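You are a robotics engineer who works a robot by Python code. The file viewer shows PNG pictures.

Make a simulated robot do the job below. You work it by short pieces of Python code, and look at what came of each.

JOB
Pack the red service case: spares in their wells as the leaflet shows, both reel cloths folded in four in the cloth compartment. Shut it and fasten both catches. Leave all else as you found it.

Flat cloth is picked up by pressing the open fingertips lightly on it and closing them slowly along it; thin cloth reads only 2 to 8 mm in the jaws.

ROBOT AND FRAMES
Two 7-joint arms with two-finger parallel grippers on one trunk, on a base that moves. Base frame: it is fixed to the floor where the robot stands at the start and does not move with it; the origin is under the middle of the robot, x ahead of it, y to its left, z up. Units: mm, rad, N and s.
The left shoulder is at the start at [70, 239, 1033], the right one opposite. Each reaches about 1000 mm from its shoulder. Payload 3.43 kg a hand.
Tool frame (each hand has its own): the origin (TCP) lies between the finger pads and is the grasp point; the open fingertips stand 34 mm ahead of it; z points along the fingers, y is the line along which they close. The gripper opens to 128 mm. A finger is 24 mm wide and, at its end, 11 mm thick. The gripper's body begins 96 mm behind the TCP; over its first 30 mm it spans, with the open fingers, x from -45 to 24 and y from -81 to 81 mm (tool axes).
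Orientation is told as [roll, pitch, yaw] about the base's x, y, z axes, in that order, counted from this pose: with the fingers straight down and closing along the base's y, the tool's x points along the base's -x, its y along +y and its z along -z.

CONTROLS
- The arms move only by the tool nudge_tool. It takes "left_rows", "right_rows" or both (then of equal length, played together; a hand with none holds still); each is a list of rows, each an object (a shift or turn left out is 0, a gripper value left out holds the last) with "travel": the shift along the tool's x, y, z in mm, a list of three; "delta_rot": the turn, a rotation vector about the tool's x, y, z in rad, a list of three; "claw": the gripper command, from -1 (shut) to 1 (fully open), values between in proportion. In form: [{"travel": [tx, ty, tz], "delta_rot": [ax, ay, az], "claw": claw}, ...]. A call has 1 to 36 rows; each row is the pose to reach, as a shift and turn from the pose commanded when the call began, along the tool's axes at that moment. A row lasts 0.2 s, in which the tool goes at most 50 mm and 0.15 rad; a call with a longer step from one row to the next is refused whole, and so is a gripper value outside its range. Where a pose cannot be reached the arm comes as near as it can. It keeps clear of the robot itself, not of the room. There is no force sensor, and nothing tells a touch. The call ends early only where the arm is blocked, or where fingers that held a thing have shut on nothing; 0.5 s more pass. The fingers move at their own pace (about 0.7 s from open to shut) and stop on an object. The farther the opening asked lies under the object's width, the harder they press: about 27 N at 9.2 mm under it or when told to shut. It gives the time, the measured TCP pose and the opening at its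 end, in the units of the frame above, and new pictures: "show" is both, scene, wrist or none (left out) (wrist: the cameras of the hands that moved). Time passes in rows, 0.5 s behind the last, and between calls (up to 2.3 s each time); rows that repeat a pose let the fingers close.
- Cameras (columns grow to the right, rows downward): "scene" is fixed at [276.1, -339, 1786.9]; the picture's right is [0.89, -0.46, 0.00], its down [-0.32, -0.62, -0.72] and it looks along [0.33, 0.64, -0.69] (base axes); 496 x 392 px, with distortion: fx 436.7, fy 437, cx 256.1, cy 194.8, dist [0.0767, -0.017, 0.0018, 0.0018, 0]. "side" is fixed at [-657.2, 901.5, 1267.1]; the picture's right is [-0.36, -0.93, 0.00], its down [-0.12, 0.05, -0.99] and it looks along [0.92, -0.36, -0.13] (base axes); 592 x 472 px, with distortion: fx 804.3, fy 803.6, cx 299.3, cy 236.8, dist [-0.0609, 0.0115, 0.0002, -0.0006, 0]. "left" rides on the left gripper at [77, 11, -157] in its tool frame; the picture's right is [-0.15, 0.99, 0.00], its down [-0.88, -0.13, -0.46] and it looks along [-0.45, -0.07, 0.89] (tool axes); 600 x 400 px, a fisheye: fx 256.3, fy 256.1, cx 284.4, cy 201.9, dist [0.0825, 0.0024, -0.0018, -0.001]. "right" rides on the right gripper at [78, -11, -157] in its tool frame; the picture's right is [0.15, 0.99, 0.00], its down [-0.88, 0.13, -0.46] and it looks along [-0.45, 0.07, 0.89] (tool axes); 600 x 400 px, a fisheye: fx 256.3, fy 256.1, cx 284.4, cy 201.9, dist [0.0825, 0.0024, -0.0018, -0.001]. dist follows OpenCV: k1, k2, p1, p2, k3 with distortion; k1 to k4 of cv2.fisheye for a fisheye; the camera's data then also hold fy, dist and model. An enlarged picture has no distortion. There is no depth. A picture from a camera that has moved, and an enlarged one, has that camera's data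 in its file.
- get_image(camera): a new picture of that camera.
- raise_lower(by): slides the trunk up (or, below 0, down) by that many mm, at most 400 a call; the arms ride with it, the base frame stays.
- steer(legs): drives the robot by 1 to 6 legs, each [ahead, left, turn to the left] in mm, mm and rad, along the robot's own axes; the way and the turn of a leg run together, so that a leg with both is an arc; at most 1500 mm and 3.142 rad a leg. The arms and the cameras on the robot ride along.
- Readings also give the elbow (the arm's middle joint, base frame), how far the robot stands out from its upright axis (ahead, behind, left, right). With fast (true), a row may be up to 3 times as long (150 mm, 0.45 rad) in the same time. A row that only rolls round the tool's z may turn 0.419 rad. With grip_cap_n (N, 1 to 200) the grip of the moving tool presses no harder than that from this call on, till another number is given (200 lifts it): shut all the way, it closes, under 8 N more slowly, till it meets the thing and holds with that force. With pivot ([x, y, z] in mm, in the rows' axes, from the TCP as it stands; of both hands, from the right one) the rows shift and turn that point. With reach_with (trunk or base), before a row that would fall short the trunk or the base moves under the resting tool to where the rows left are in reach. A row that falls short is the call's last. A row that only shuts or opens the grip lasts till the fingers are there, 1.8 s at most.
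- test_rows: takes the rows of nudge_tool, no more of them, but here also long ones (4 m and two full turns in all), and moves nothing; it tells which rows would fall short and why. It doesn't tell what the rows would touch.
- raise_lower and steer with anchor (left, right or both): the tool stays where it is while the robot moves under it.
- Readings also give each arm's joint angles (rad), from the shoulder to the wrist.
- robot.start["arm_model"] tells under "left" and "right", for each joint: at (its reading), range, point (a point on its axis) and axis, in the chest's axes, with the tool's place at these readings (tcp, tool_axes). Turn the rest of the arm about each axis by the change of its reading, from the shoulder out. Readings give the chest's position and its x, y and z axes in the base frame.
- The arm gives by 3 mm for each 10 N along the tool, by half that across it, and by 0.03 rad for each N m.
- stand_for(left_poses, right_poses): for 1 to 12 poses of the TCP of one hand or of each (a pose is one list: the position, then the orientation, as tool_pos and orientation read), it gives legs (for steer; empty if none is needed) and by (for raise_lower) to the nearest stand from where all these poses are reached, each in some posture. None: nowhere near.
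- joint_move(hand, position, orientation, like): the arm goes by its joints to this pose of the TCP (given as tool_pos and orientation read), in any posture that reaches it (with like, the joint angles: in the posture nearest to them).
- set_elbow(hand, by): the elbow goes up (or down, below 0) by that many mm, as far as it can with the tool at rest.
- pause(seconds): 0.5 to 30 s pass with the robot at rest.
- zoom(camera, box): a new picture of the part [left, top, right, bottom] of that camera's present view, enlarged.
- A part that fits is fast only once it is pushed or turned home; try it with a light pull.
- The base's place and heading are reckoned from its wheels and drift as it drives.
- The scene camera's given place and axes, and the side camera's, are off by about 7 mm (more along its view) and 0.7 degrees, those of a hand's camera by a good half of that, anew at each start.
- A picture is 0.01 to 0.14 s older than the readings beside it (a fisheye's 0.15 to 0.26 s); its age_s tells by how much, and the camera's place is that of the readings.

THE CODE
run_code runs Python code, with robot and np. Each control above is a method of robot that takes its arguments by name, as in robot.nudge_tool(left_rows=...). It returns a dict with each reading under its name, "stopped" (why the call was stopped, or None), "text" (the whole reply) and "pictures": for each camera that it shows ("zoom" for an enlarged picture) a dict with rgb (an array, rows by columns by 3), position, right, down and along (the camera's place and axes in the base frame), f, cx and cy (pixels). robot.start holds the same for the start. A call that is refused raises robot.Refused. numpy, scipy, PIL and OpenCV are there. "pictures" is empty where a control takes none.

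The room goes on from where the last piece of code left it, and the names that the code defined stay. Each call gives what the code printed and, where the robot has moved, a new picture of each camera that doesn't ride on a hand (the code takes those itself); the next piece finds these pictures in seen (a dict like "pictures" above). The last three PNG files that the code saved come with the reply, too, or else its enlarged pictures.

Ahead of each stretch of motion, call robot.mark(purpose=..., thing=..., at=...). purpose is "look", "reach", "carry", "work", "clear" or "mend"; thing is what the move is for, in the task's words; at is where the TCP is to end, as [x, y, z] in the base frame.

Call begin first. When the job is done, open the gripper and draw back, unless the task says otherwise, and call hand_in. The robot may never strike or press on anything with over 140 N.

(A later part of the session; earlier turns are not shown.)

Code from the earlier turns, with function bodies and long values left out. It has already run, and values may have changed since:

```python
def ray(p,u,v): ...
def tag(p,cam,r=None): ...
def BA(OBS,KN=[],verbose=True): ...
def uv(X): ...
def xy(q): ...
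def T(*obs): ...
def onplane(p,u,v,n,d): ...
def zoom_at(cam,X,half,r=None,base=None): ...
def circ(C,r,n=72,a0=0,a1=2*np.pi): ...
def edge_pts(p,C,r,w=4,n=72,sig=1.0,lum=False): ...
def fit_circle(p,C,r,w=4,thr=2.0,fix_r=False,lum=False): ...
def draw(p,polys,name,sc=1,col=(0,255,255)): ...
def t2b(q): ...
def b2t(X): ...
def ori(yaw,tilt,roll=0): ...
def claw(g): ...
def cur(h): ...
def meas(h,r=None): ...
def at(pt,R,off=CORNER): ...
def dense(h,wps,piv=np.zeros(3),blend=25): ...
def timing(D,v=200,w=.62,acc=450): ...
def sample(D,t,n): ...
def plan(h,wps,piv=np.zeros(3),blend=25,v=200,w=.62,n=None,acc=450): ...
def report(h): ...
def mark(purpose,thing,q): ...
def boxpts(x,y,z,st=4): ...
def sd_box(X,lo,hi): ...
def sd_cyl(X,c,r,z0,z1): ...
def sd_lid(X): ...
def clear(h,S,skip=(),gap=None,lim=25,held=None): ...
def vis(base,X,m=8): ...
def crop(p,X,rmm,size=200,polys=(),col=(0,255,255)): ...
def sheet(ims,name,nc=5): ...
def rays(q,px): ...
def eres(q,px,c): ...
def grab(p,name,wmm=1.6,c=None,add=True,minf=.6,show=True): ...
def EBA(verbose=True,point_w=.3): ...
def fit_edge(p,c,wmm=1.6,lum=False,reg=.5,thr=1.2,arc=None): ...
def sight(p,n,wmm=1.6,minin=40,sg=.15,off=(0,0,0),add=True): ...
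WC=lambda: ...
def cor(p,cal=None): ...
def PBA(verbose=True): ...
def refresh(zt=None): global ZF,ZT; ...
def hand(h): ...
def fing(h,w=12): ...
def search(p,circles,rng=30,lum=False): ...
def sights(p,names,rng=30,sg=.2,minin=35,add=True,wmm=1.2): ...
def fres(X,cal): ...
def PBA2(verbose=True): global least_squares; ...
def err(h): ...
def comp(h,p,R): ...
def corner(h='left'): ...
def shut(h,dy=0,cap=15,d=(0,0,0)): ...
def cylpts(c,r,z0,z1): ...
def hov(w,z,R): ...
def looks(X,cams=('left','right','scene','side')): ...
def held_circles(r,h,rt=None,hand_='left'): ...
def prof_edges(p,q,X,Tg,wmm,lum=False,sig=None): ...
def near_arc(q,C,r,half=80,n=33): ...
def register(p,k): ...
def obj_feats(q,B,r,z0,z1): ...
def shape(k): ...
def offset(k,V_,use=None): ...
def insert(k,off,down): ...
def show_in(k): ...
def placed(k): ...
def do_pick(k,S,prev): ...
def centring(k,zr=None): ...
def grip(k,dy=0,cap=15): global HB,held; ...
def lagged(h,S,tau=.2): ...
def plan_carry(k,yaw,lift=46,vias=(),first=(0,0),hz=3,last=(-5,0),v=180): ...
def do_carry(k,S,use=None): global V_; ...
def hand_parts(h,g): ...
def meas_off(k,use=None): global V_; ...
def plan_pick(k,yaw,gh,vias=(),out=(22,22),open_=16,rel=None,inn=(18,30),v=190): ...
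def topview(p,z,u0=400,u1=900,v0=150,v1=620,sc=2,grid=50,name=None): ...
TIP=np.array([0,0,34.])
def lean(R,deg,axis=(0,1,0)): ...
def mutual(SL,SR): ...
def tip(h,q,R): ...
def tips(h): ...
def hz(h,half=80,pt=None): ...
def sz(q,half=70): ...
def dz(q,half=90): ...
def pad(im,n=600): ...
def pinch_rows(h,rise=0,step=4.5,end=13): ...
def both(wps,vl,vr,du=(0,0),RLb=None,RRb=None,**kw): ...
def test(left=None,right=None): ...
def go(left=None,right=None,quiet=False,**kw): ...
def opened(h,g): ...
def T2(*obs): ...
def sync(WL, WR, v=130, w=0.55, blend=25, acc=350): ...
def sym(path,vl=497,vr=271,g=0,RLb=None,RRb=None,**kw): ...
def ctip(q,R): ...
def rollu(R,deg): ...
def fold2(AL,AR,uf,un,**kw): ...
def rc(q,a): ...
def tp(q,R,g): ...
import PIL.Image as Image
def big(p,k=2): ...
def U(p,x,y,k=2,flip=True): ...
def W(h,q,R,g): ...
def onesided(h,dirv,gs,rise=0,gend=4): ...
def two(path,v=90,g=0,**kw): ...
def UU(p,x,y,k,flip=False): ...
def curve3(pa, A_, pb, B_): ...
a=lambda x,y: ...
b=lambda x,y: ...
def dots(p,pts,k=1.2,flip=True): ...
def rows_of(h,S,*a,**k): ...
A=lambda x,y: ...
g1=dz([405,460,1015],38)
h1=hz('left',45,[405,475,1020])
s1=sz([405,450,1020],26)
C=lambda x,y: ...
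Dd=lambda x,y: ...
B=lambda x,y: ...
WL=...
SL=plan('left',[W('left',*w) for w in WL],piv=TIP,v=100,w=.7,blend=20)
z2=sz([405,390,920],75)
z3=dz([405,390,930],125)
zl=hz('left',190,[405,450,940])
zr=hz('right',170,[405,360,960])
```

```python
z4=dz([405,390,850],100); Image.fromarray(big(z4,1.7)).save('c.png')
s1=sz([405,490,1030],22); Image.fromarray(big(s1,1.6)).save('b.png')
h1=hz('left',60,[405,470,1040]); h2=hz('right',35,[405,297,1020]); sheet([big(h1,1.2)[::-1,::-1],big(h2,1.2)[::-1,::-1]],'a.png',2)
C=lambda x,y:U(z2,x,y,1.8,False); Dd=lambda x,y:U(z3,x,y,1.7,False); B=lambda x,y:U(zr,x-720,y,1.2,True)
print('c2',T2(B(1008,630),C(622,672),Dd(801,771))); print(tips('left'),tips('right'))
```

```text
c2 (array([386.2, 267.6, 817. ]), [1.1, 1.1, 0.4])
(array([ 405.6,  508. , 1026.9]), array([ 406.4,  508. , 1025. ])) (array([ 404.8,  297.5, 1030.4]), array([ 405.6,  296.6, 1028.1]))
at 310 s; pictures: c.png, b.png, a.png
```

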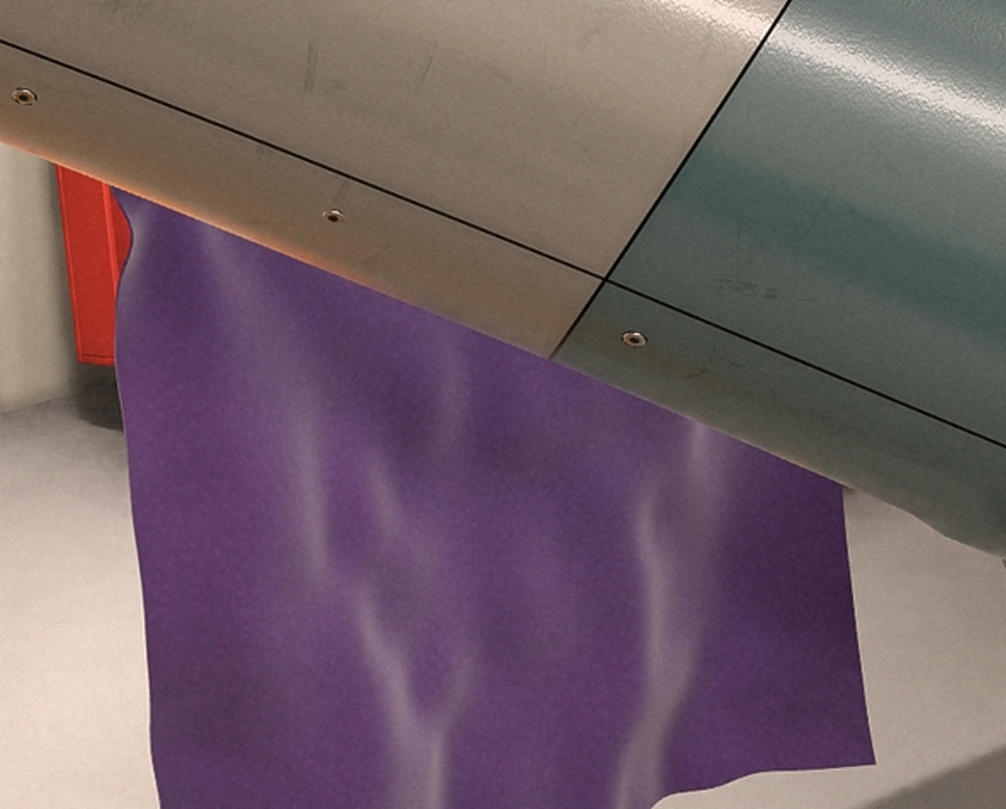

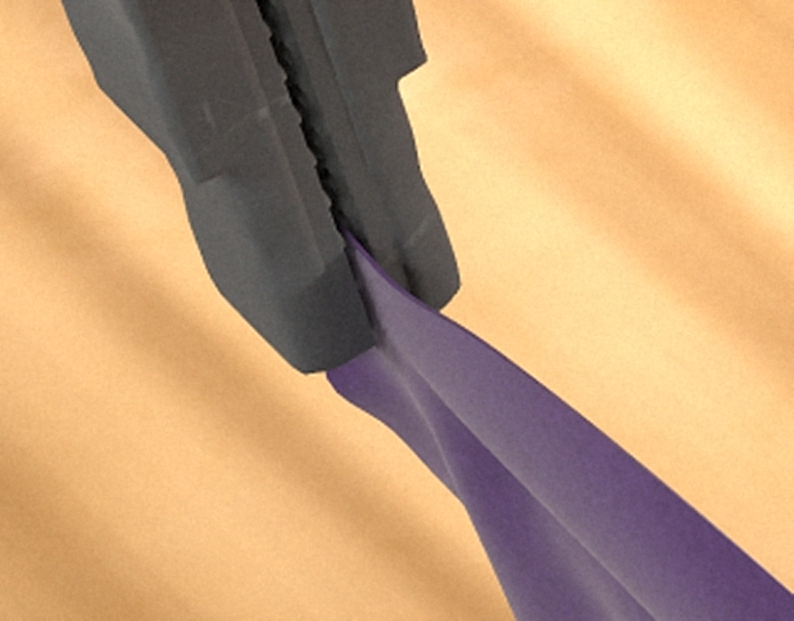

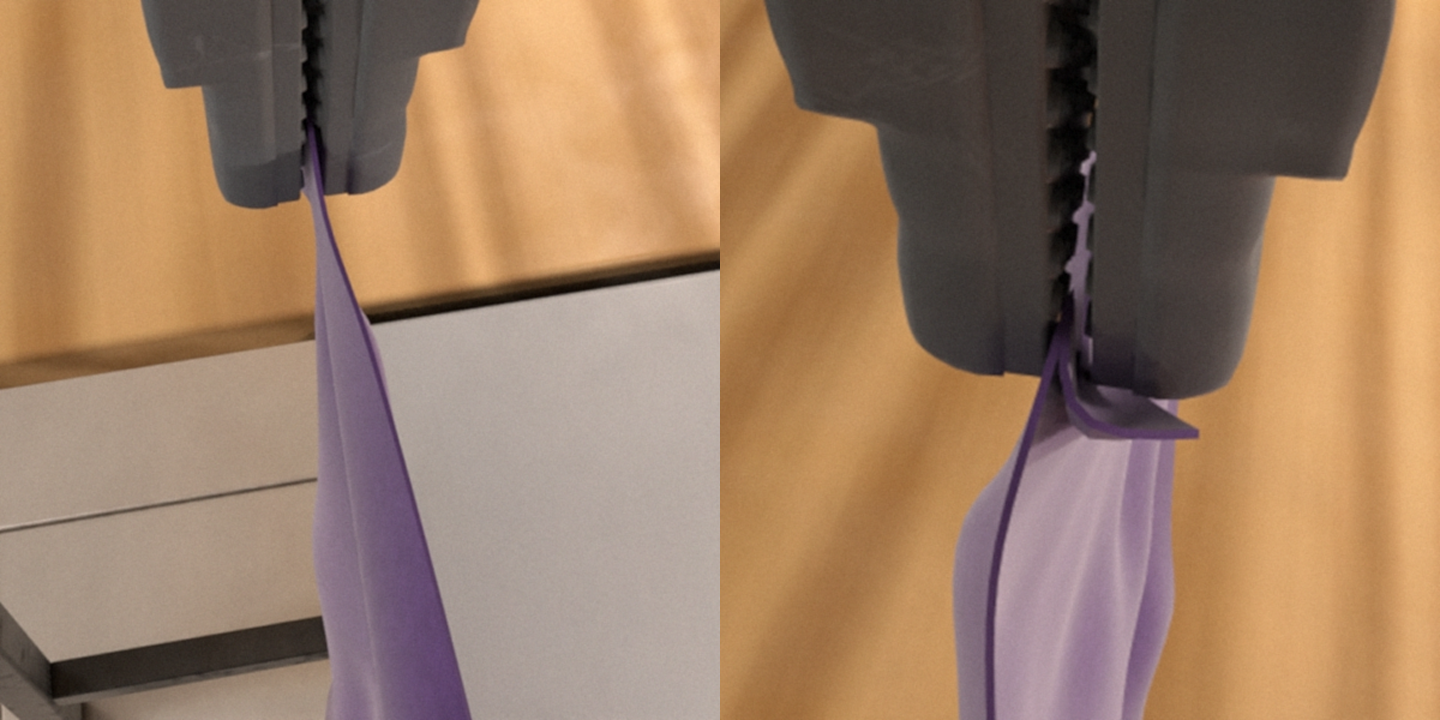

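```python
def onu(p,x,y,u):
    o,d=ray(cor(p),x,y); a=b2t(o); b=b2t(o+d); d=b-a; return np.round(a+d*(u-a[0])/d[0],0)
for x,y in [(117,300),(130,500),(150,700),(160,805),(845,500),(860,640),(875,764),(750,773),(670,797)]:
    print((x,y),[onu(z4,*U(z4,x,y,1.7,False)[1:],u)[1:].tolist() for u in (395,410,425)])
dd=robot.get_image(camera='side')['pictures']['side']; Image.fromarray(big(dd,1.8)).save('a.png')
a=lambda x,y:U(z2,x,y,1.8,False)
for o in curve3(a,[(275,120),(305,190),(335,265),(375,340),(410,415)],lambda x,y:U(z4,x,y,1.7,False),np.array([(112,188),(133,240),(117,300),(120,400),(130,500),(145,610),(150,740),(160,805)],float)): print(o)
```

```text
(117, 300) [[524.0, 996.0], [512.0, 991.0], [500.0, 985.0]]
(130, 500) [[520.0, 949.0], [508.0, 942.0], [496.0, 935.0]]
(150, 700) [[514.0, 899.0], [502.0, 891.0], [490.0, 883.0]]
(160, 805) [[511.0, 873.0], [499.0, 864.0], [487.0, 856.0]]
(845, 500) [[272.0, 890.0], [255.0, 882.0], [237.0, 874.0]]
(860, 640) [[265.0, 849.0], [247.0, 840.0], [229.0, 831.0]]
(875, 764) [[257.0, 811.0], [239.0, 801.0], [222.0, 791.0]]
(750, 773) [[308.0, 823.0], [292.0, 813.0], [275.0, 804.0]]
(670, 797) [[339.0, 825.0], [323.0, 816.0], [307.0, 806.0]]
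([411.1, 510.2, 977.0], 0.1, [119.0, 354.0])
([410.3, 506.7, 934.7], 0.1, [134.0, 528.0])
([408.9, 503.4, 887.6], 0.1, [149.0, 718.0])
([412.9, 488.7, 854.7], 8.3, [160.0, 805.0])
([417.6, 468.6, 836.5], 24.4, [160.0, 805.0])
at 310 s; pictures: a.png
```

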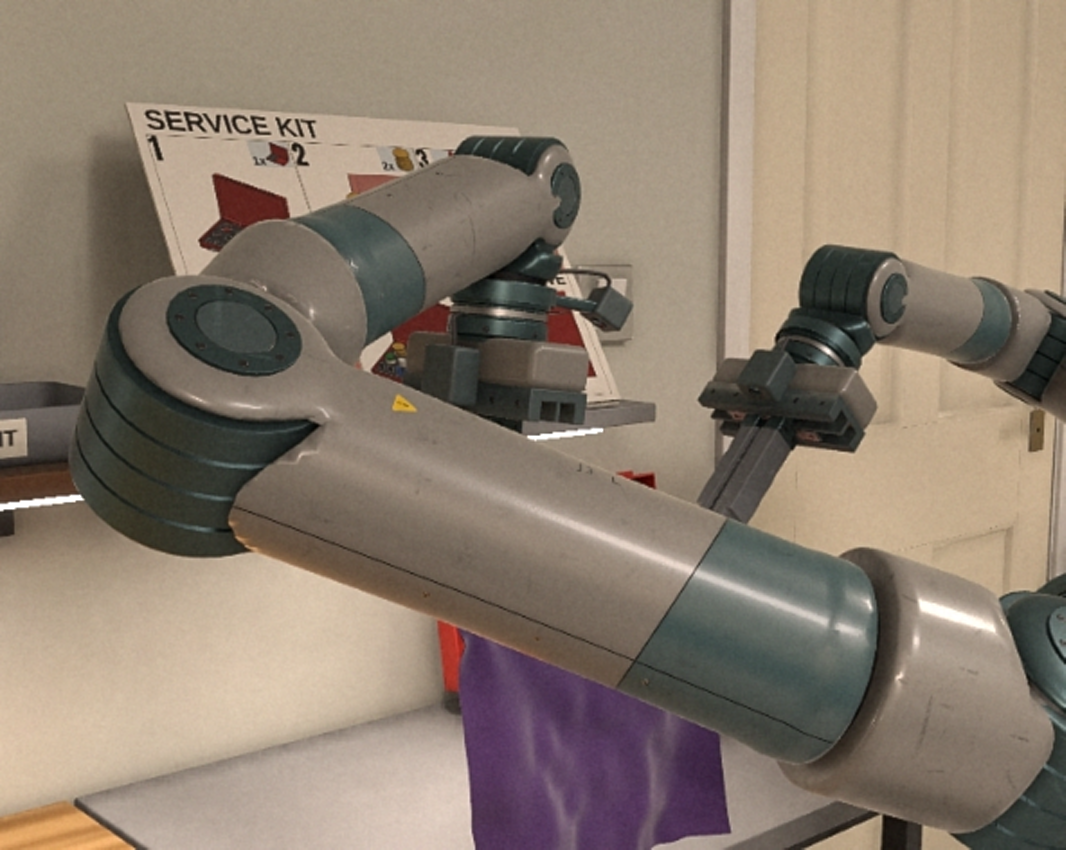

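```python
RLp=ori(90,8); RRp=ori(90,44)
def fold_path(PL,PR,leans,vl=508,vr=289.5,g=0,**kw):
    WL=[([u,vl,z],lean(RLp,t),g) for (u,z),t in zip(PL,leans)]
    WR=[(ctip([u,vr,z],lean(RRp,t)),lean(RRp,t),g) for (u,z),t in zip(PR,leans)]
    return sync(WL,WR,**kw)
SL,SR=fold_path([(420,940),(510,888),(588,873),(612,872)],[(417,925),(498,880),(574,869),(598,868)],[3,12,20,26],v=[130,120,100,70],blend=25)
r=test(SL,SR)
# check the way back too
B_L=[W('left',[u,507,z],lean(RLp,t),0) for u,z,t in[(560,872,22),(505,846,16),(466,802,12),(458,792,12)]]
B_R=[W('right',ctip([u,289.5,z],lean(RRp,t)),lean(RRp,t),0) for u,z,t in[(560,866,24),(510,840,24),(474,798,24),(468,789,24)]]
r=test(SL+B_L,SR+B_R)
```

```text
span [210, 210, 210, 210, 210, 210, 210, 211, 211, 211, 211, 211, 211, 211, 211]
15 rows; near: []
15 rows; near: []
hands apart (144.3, 'cam', 'body', 14)
every row is in reach
every row is in reach
at 310 s; pictures: scene, side
```

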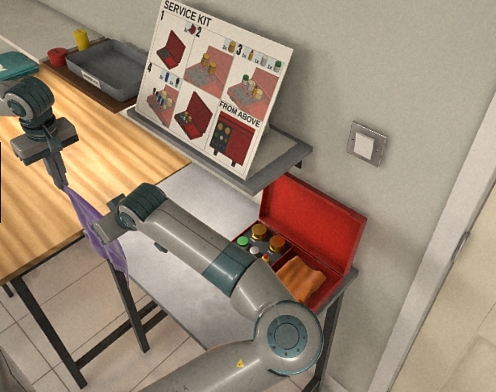

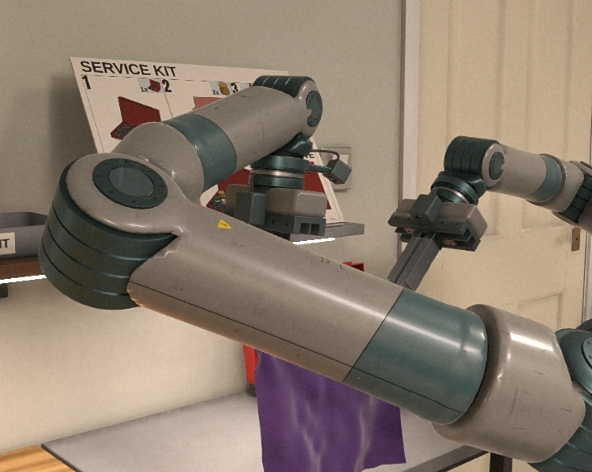

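```python
SL,SR=fold_path([(420,940),(510,888),(590,873),(618,872)],[(417,925),(498,880),(576,869),(604,868)],[3,12,20,27],v=[130,120,100,70],blend=25); test(SL,SR)
mark('work','purple reel cloth',SR[-1][0]); r=go(SL,SR)
```

```text
span [210, 210, 210, 210, 210, 210, 210, 210, 211, 211, 211, 211, 211, 211, 211, 211]
16 rows; near: []
16 rows; near: []
hands apart (144.2, 'cam', 'body', 15)
every row is in reach
left tcp [603.1 502.6 902. ] err [-1.1 -0.7  1. ] rot err mrad [-2.6  4.  -2.7] gap 1.8 elbow [ 311.4  754.  1133. ] q [1.995, 0.925, -1.876, 2.065, 1.323, -1.414, 2.758]
right tcp [589.  273.6 896.7] err [-1.   0.2  2. ] rot err mrad [0.7 4.8 1.6] gap 1.8 elbow [ 435.8 -221.7 1061. ] q [1.665, 0.489, -1.623, 1.948, 1.278, -0.716, -0.143]
at 313 s; pictures: scene, side
```

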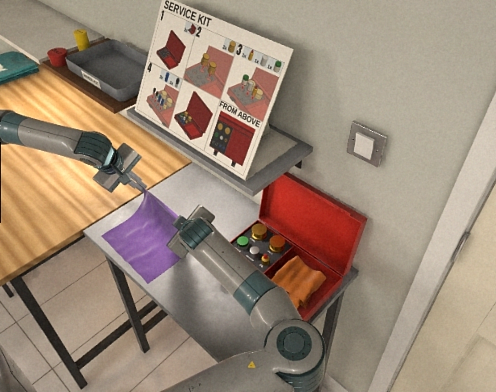

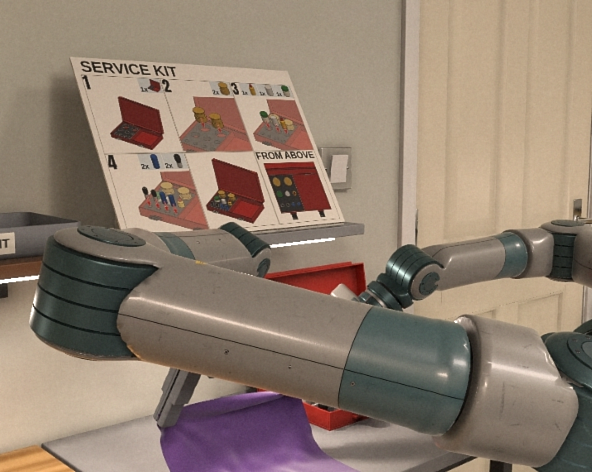

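```python
z2=sz([510,390,800],62); Image.fromarray(big(z2,1.8)).save('b.png')
topview(z2,779,410,640,240,550,3,20,'a.png')
z3=dz([520,390,820],110); Image.fromarray(big(z3,1.6)).save('c.png')
```

```text
at 313 s; pictures: b.png, a.png, c.png
```

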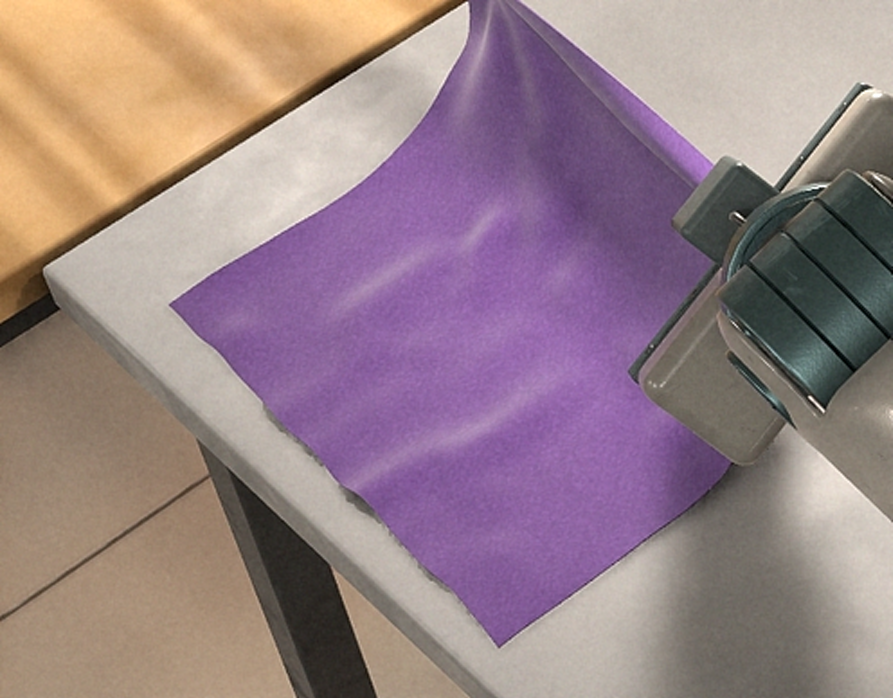

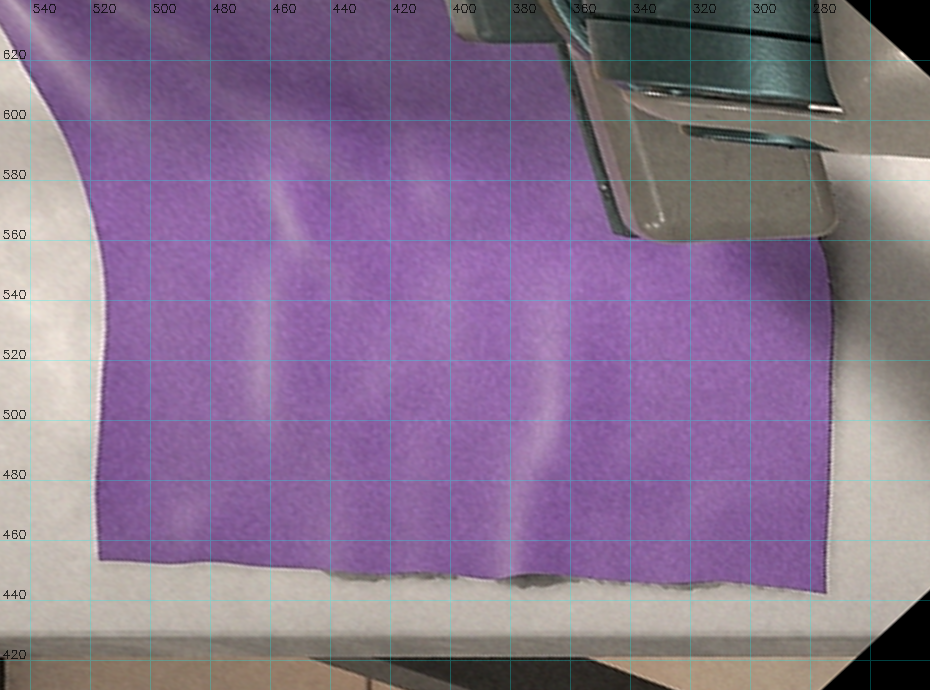

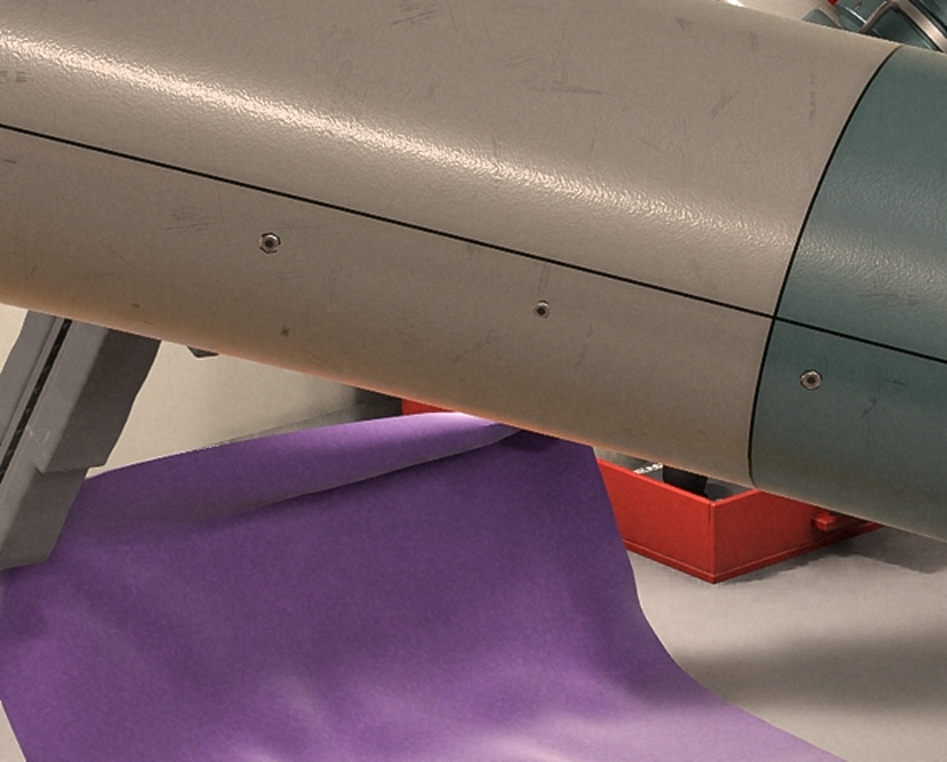

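```python
SL,SR=fold_path([(562,872),(510,846),(474,810),(464,792)],[(552,866),(505,840),(474,808),(465,793)],[24,20,17,16],vl=508.5,vr=289.5,v=[110,110,90,60],blend=20)
# right hand leans further so that its hem flops outward
WL=[([u,508.5,z],lean(RLp,t),0) for u,z,t in[(562,872,23),(510,846,19),(474,810,16),(464,792,15)]]
WR=[(ctip([u,289.5,z],lean(RRp,t)),lean(RRp,t),0) for u,z,t in[(552,866,27),(505,840,30),(474,808,34),(465,794,36)]]
SL,SR=sync(WL,WR,v=[110,110,90,60],blend=20); clear('right',[(SR[-1][0],SR[-1][1],16.)],lim=30); clear('left',[(SL[-1][0],SL[-1][1],16.)],lim=30); test(SL,SR)
mark('work','purple reel cloth',SR[-1][0]); r=go(SL,SR)
```

```text
span [211, 211, 211, 211, 211, 211, 211, 211, 211, 211, 211]
11 rows; near: []
11 rows; near: []
hands apart (144.5, 'cam', 'body', 0)
span [211, 211, 211, 211, 211, 211, 211, 211, 211, 211, 211, 211]
12 rows; near: []
12 rows; near: []
hands apart (143.0, 'cam', 'body', 11)
1 rows; near: [(3.6, 'finger', 'table', 0)]
1 rows; near: [(7.4, 'finger', 'table', 0)]
every row is in reach
left tcp [456.  503.9 825. ] err [-0.7  0.1  1.5] rot err mrad [-1.9  1.2 -1.7] gap 1.8 elbow [ 279.8  785.7 1105. ] q [1.948, 1.042, -1.941, 2.405, 1.377, -1.484, 2.95]
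right tcp [446.  274.  820.3] err [-0.8  0.6  2.2] rot err mrad [2.2 0.6 2.9] gap 1.8 elbow [ 433.2 -217.5  961. ] q [1.41, 0.478, -1.639, 2.416, 0.538, -1.052, 0.326]
at 316 s; pictures: scene, side
```

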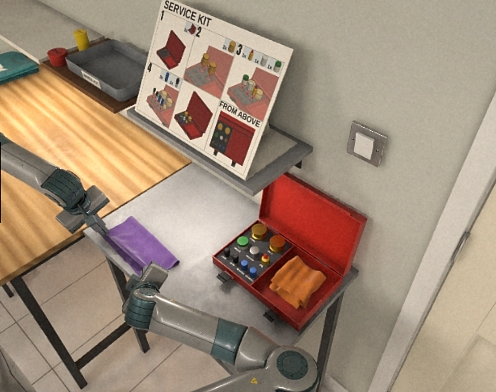

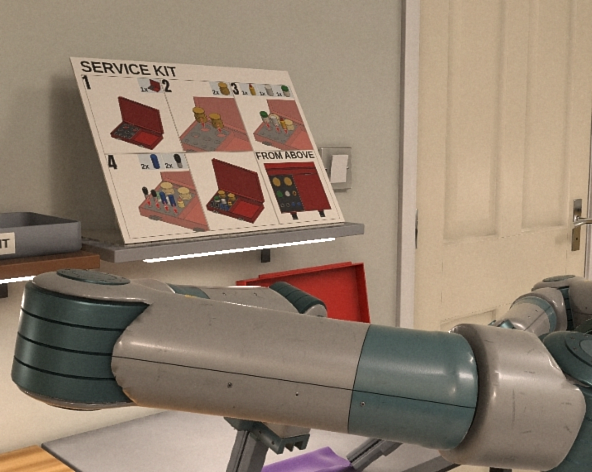

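```python
z2=sz([510,390,790],56); Image.fromarray(big(z2,1.8)).save('b.png')
topview(z2,782,410,610,240,550,3,20,'c.png')
h1=hz('left',75,[475,490,785]); h2=hz('right',75,[475,300,785]); sheet([big(h1,1.2)[::-1,::-1],big(h2,1.2)[::-1,::-1]],'a.png',2)
```

```text
at 316 s; pictures: b.png, c.png, a.png
```

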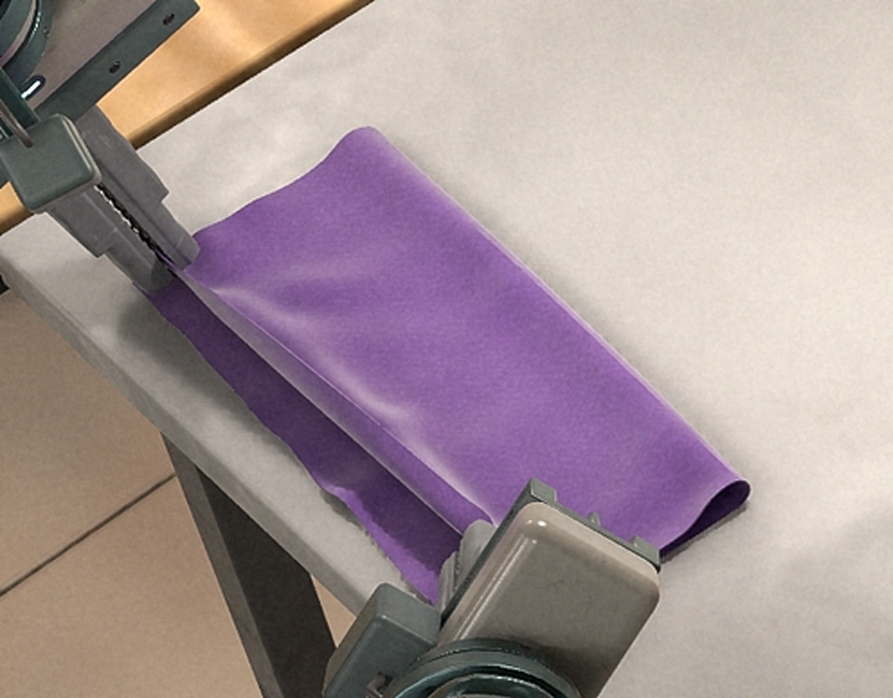

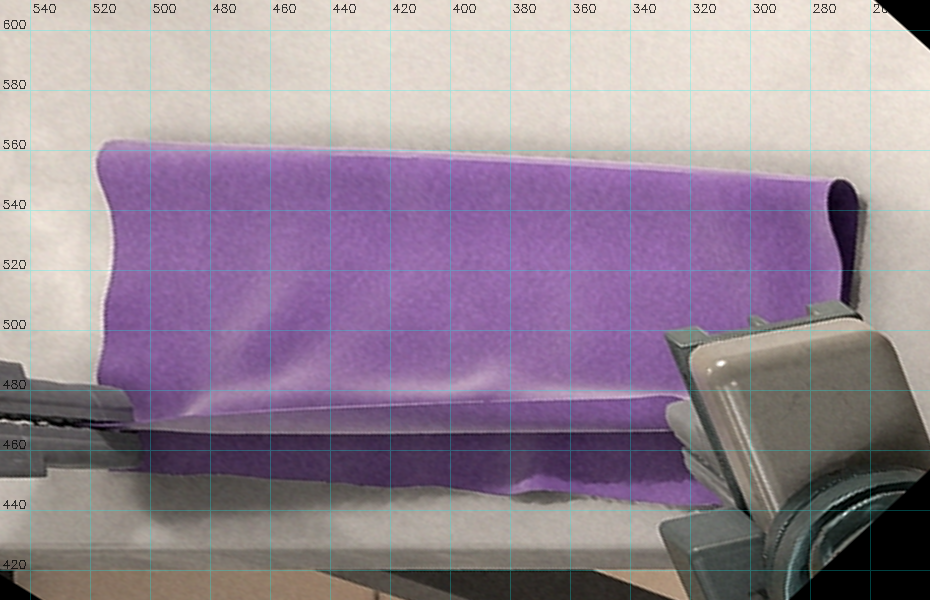

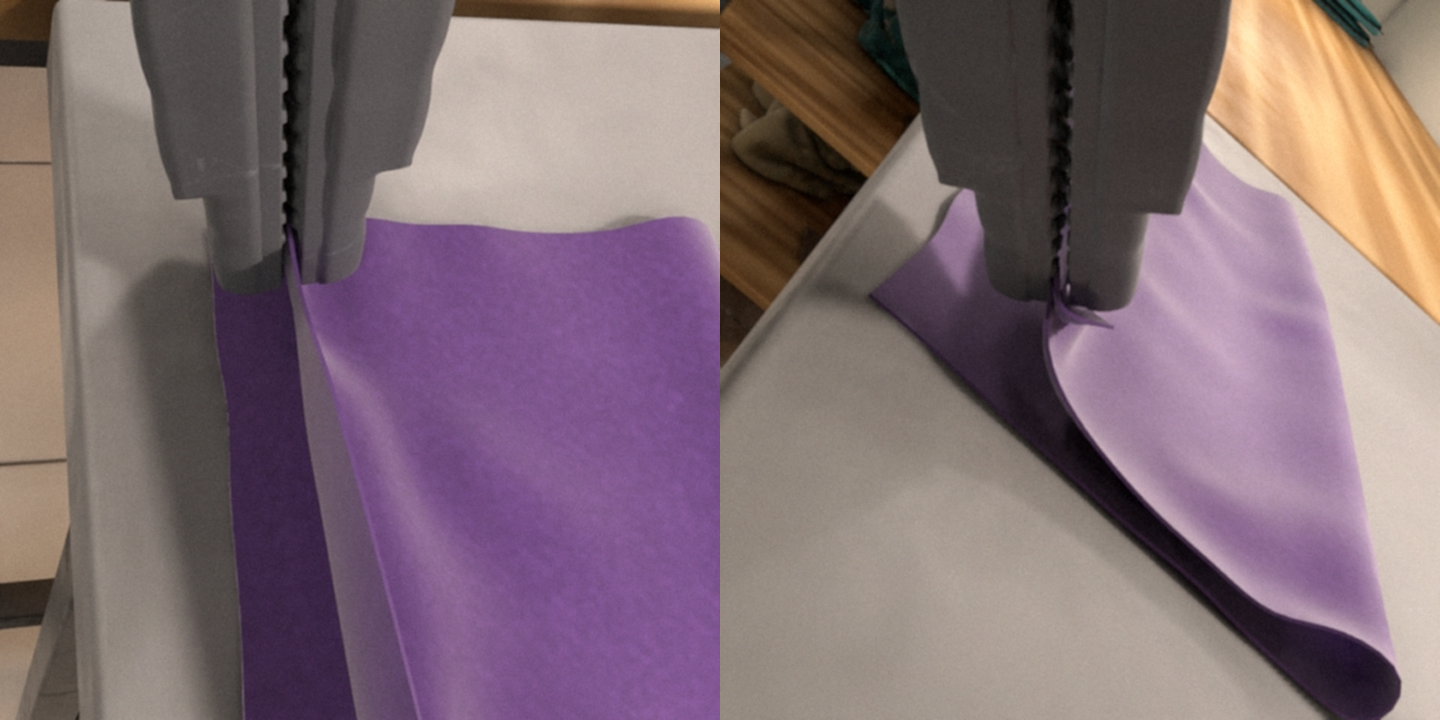

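```python
def pair(c,psi,ln=0,tl=33,half=40,zoff=0,g=0,tL=0):
    # c: middle of the held line; psi: heading from right hand to left hand
    a=np.array([np.cos(np.radians(psi)),np.sin(np.radians(psi)),0]); c=np.array(c,float)
    R_l=lean(ori(psi,tL),ln); R_r=lean(ori(psi,tl),ln)
    return (c+a*half,R_l,g),(ctip(c-a*half+[0,0,zoff],R_r),R_r,g)
P=[pair([510,392,830],0),pair([510,392,783],0),pair([510,392,900],0),pair([530,250,945],30),pair([590,60,950],70,15),pair([700,-32,945],90,35),pair([778,-32,925],90,42),pair([760,-32,885],90,42),pair([700,-32,835],90,42),pair([650,-32,815],90,42)]
TL=[W('left',[445,508,800],lean(ori(84,6),9),16),W('left',[470,490,850],ori(50,3),30)]+[W('left',*p[0]) for p in P]
TR=[W('right',[445,297,805],lean(RRp,34),16),W('right',[440,300,850],ori(45,45),30)]+[W('right',*p[1]) for p in P]
clear('left',TL[4:],lim=45,skip=['table']); clear('right',TR[4:],lim=45,skip=['table']); mutual(TL,TR)
r=test(TL,TR)
```

```text
8 rows; near: [(-11.2, 'body', 'shelf', 2), (3.1, 'body', 'leaflet', 2), (16.3, 'finger', 'wF', 7), (17.5, 'wrist', 'shelf', 4), (32.7, 'finger', 'wD', 7), (33.6, 'finger', 'foam', 7), (35.4, 'finger', 'lid', 4), (44.5, 'finger', 'bearA', 7)]
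8 rows; near: [(11.0, 'finger', 'wF', 7), (23.1, 'finger', 'wR', 7), (35.8, 'finger', 'lid', 4)]
hands apart (21.1, 'cam', 'body', 6)
every row is in reach
at 316 s; pictures: scene, side
```

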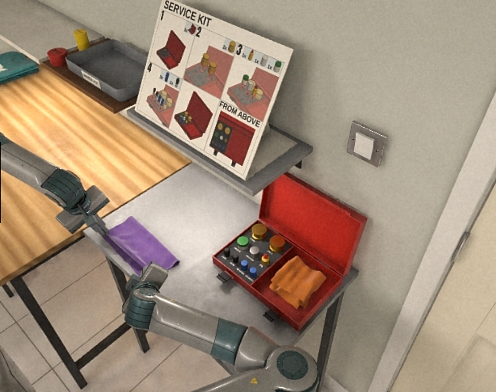

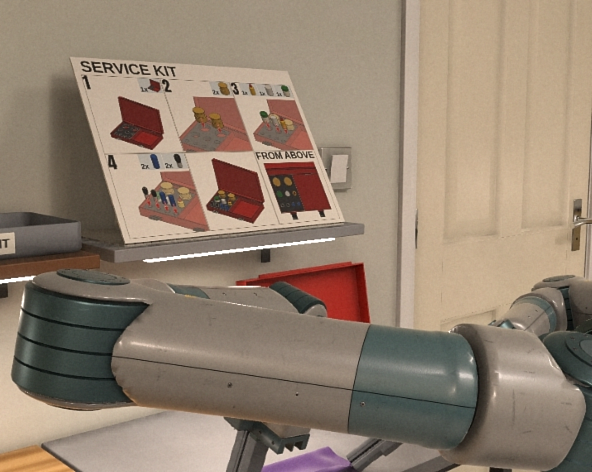

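```python
RFm=ori(-3,0); RNm=ori(-3,33)
pL,RLc,_=cur('left'); pR,RRc,_=cur('right')
rel_L=[(pL,RLc,15.)]; rel_R=[(pR+[0,0,1],RRc,15.)]
WL=[W('left',[440,508,792],lean(ori(84,6),8),15),W('left',[440,503,835],lean(ori(72,4),5),22),W('left',[520,440,860],ori(25,0),34),W('left',[538,392,820],RFm,36)]
WR=[W('right',ctip([438,289.5,794],lean(RRp,32)),lean(RRp,32),15),W('right',[436,295,835],lean(ori(75,42),24),22),W('right',[455,350,850],ori(18,38),34),W('right',ctip([474,395,815],RNm),RNm,36)]
SL=plan('left',WL,piv=TIP,v=130,w=.66,blend=[8,20,40]); SR=plan('right',WR,piv=TIP,v=130,w=.66,blend=[8,20,40]); n=max(len(SL),len(SR)); print(len(SL),len(SR))
SL=plan('left',WL,piv=TIP,v=130,w=.66,blend=[8,20,40],n=n); SR=plan('right',WR,piv=TIP,v=130,w=.66,blend=[8,20,40],n=n)
clear('left',SL); clear('right',SR); mutual(SL,SR); test(rel_L+SL,rel_R+SR)
mark('clear','purple reel cloth',pR); go(rel_L,rel_R,quiet=True)
mark('reach','purple reel cloth',SL[-1][0]); r=go(SL,SR)
```

```text
15 16
16 rows; near: [(9.4, 'finger', 'table', 0)]
16 rows; near: [(7.1, 'finger', 'table', 0)]
hands apart (14.8, 'cam', 'body', 15)
every row is in reach
left tcp [538.4 392.2 854.5] err [-1.   0.2  1.5] rot err mrad [-4.   0.2  1.7] gap 34.6 elbow [ 378.7  690.  1120. ] q [1.869, 0.724, -1.792, 1.939, 1.768, -1.47, 1.136]
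right tcp [464.4 395.4 849.6] err [-1.   0.3  2. ] rot err mrad [ 1.9  3.9 -2.2] gap 34.6 elbow [ 451.7   84.6 1072. ] q [1.686, -0.241, -1.595, 1.798, 1.161, -1.772, 2.051]
at 321 s; pictures: scene, side
```

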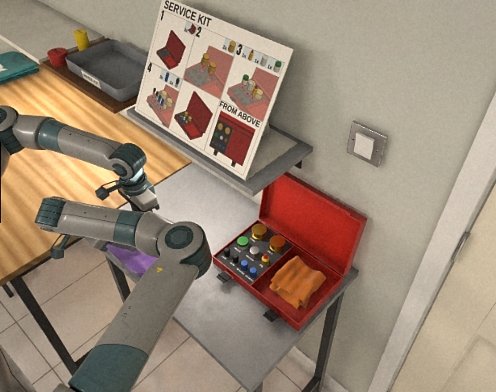

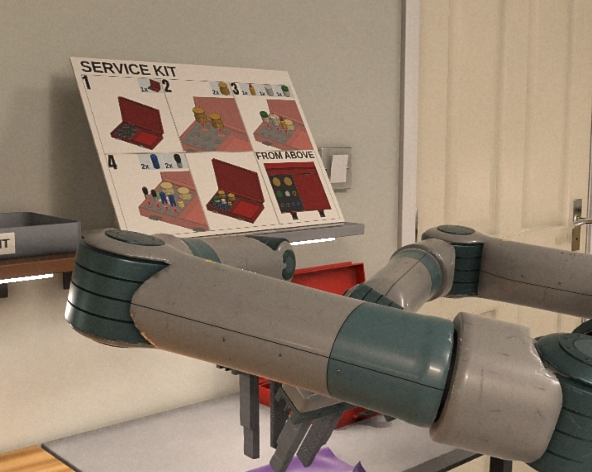

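```python
z2=sz([500,390,790],56); Image.fromarray(big(z2,1.8)).save('b.png')
h1=hz('left',190,[500,392,785]); h2=hz('right',190,[490,392,785]); sheet([big(h1,1.2)[::-1,::-1],big(h2,1.2)[::-1,::-1]],'a.png',2)
t1=topview(h1,782,420,590,240,550,3,20); t2=topview(h2,782,420,590,240,550,3,20); Image.fromarray(np.vstack([t1,t2])).save('c.png')
```

```text
at 321 s; pictures: b.png, a.png, c.png
```

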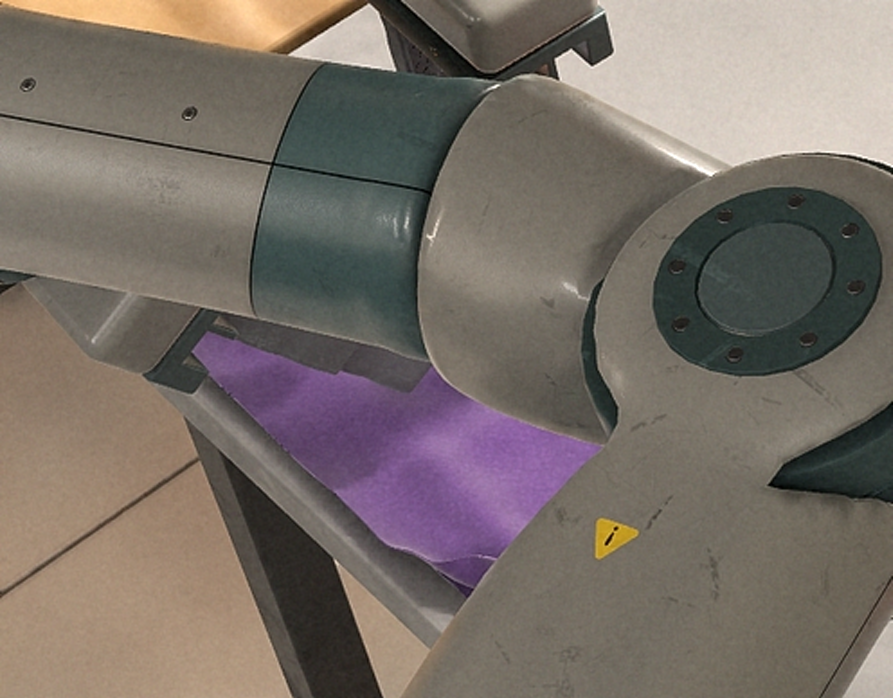

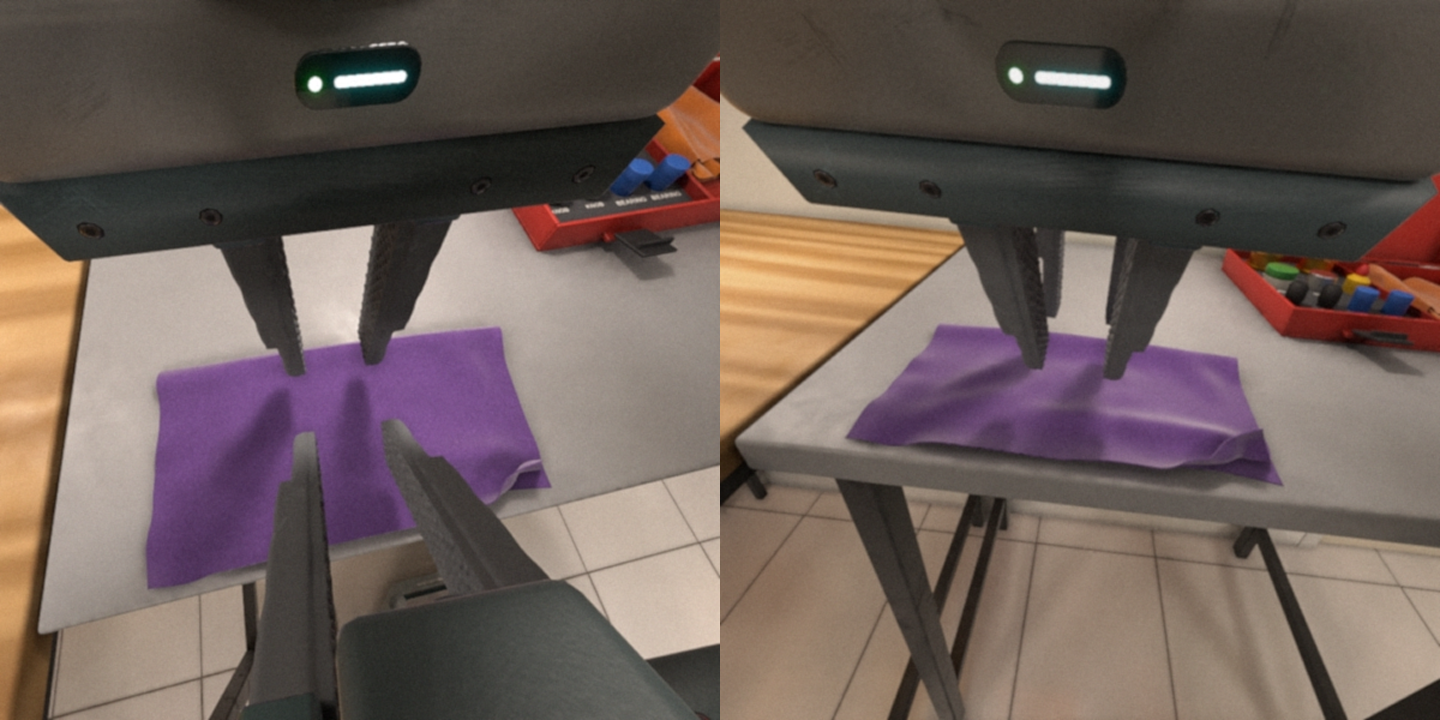

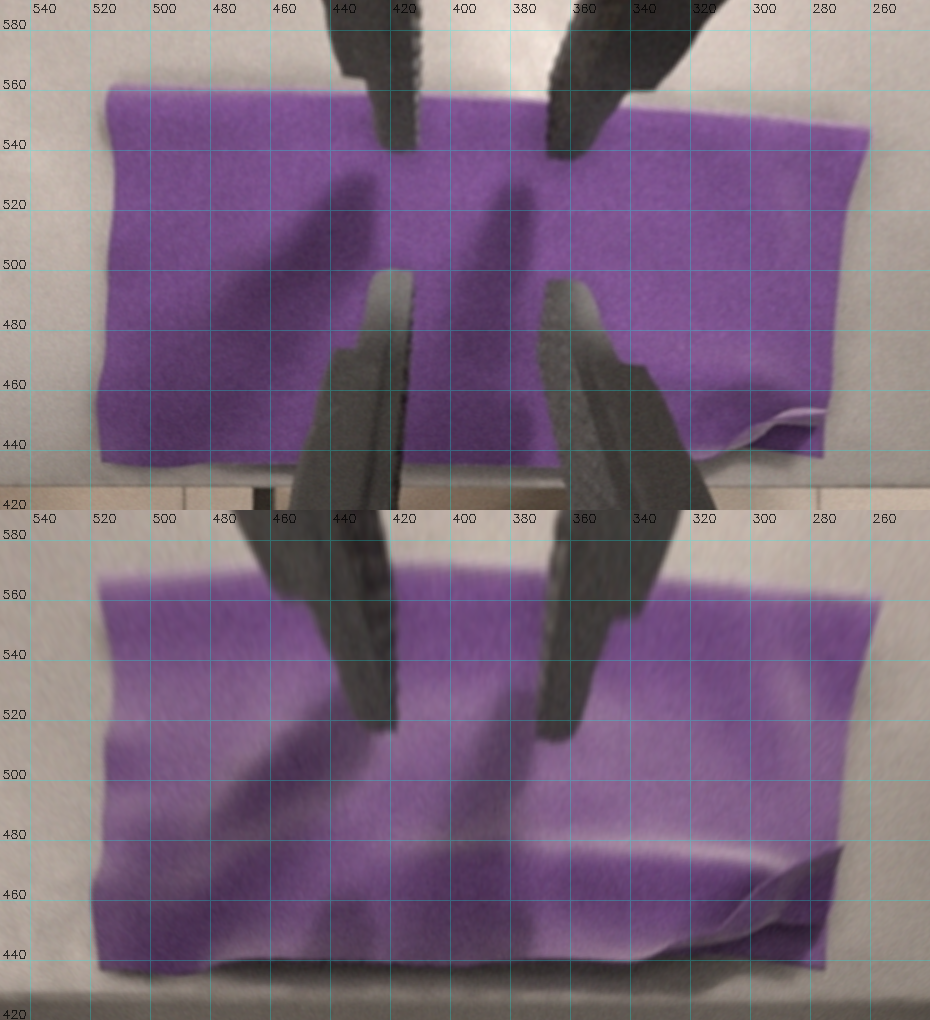

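```python
RFm=ori(-4,0); RNm=ori(-4,33)
SL=plan('left',[W('left',[538,389.7,780.3],RFm,37)],piv=TIP,v=70,acc=200); SR=plan('right',[W('right',ctip([462,395.5,780.0],RNm),RNm,37)],piv=TIP,v=70,acc=200,n=len(SL))
mutual(SL,SR); mark('reach','purple reel cloth',SL[-1][0]); go(SL,SR); print(tips('left'),corner('right'))
SL=pinch_rows('left',0,6); SR=pinch_rows('right',0,6); go(SL,SR); print(tips('left'),corner('right'))
```

```text
hands apart (15.4, 'cam', 'body', 0)
left tcp [537.9 389.9 815.8] err [-1.5  0.2  2.5] rot err mrad [ 0.2  3.  -1.9] gap 37.1 elbow [ 385.2  687.5 1100. ] q [1.808, 0.717, -1.819, 1.948, 1.703, -1.426, 1.133]
right tcp [452.6 396.4 816.7] err [-0.7  0.6  4.1] rot err mrad [-0.4 -5.  -1.9] gap 36.7 elbow [ 447.6   95.9 1071. ] q [1.691, -0.269, -1.689, 1.812, 1.157, -1.717, 2.142]
(array([537.8, 389.9, 781.8]), array([539.4, 389.7, 779.3])) [462.  395.7 782.2]
left tcp [538.  390.3 815.8] err [-1.4  0.6  2.5] rot err mrad [-3.8  3.3 -3.9] gap 1.8 elbow [ 384.7  688.8 1099. ] q [1.806, 0.719, -1.817, 1.946, 1.705, -1.424, 1.127]
right tcp [452.6 396.7 816.8] err [-0.7  1.   4.2] rot err mrad [ 7.3 -3.6 -4. ] gap 1.8 elbow [ 448.1   94.6 1071. ] q [1.689, -0.265, -1.688, 1.815, 1.154, -1.714, 2.145]
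(array([537.9, 390.2, 781.8]), array([539.4, 389.7, 779.3])) [462.  396.3 782.3]
at 330 s; pictures: scene, side
```

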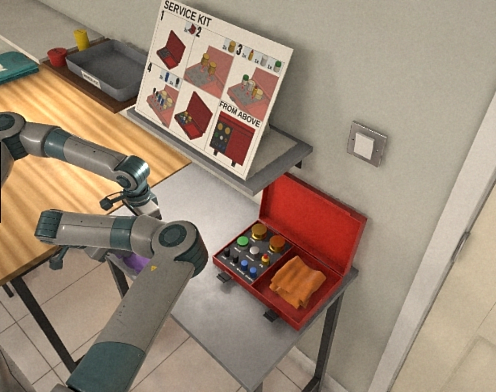

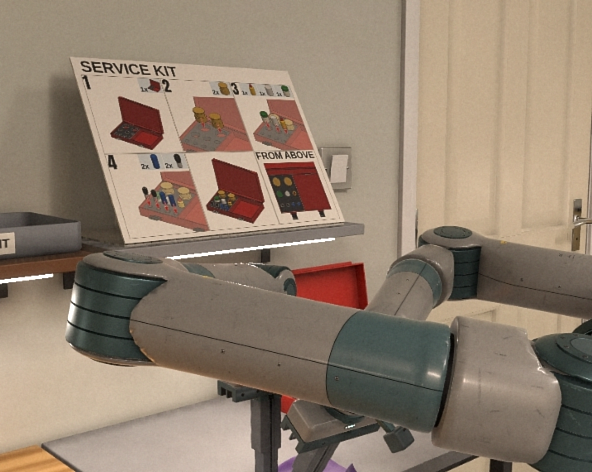

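```python
h1=hz('left',150,[510,392,785]); h2=hz('right',55,[455,395,785]); sheet([big(h1,1.2)[::-1,::-1],big(h2,1.2)[::-1,::-1]],'a.png',2)
h3=hz('right',170,[470,392,785]); Image.fromarray(big(h3,1.5)[::-1,::-1]).save('b.png')
```

```text
at 330 s; pictures: a.png, b.png
```

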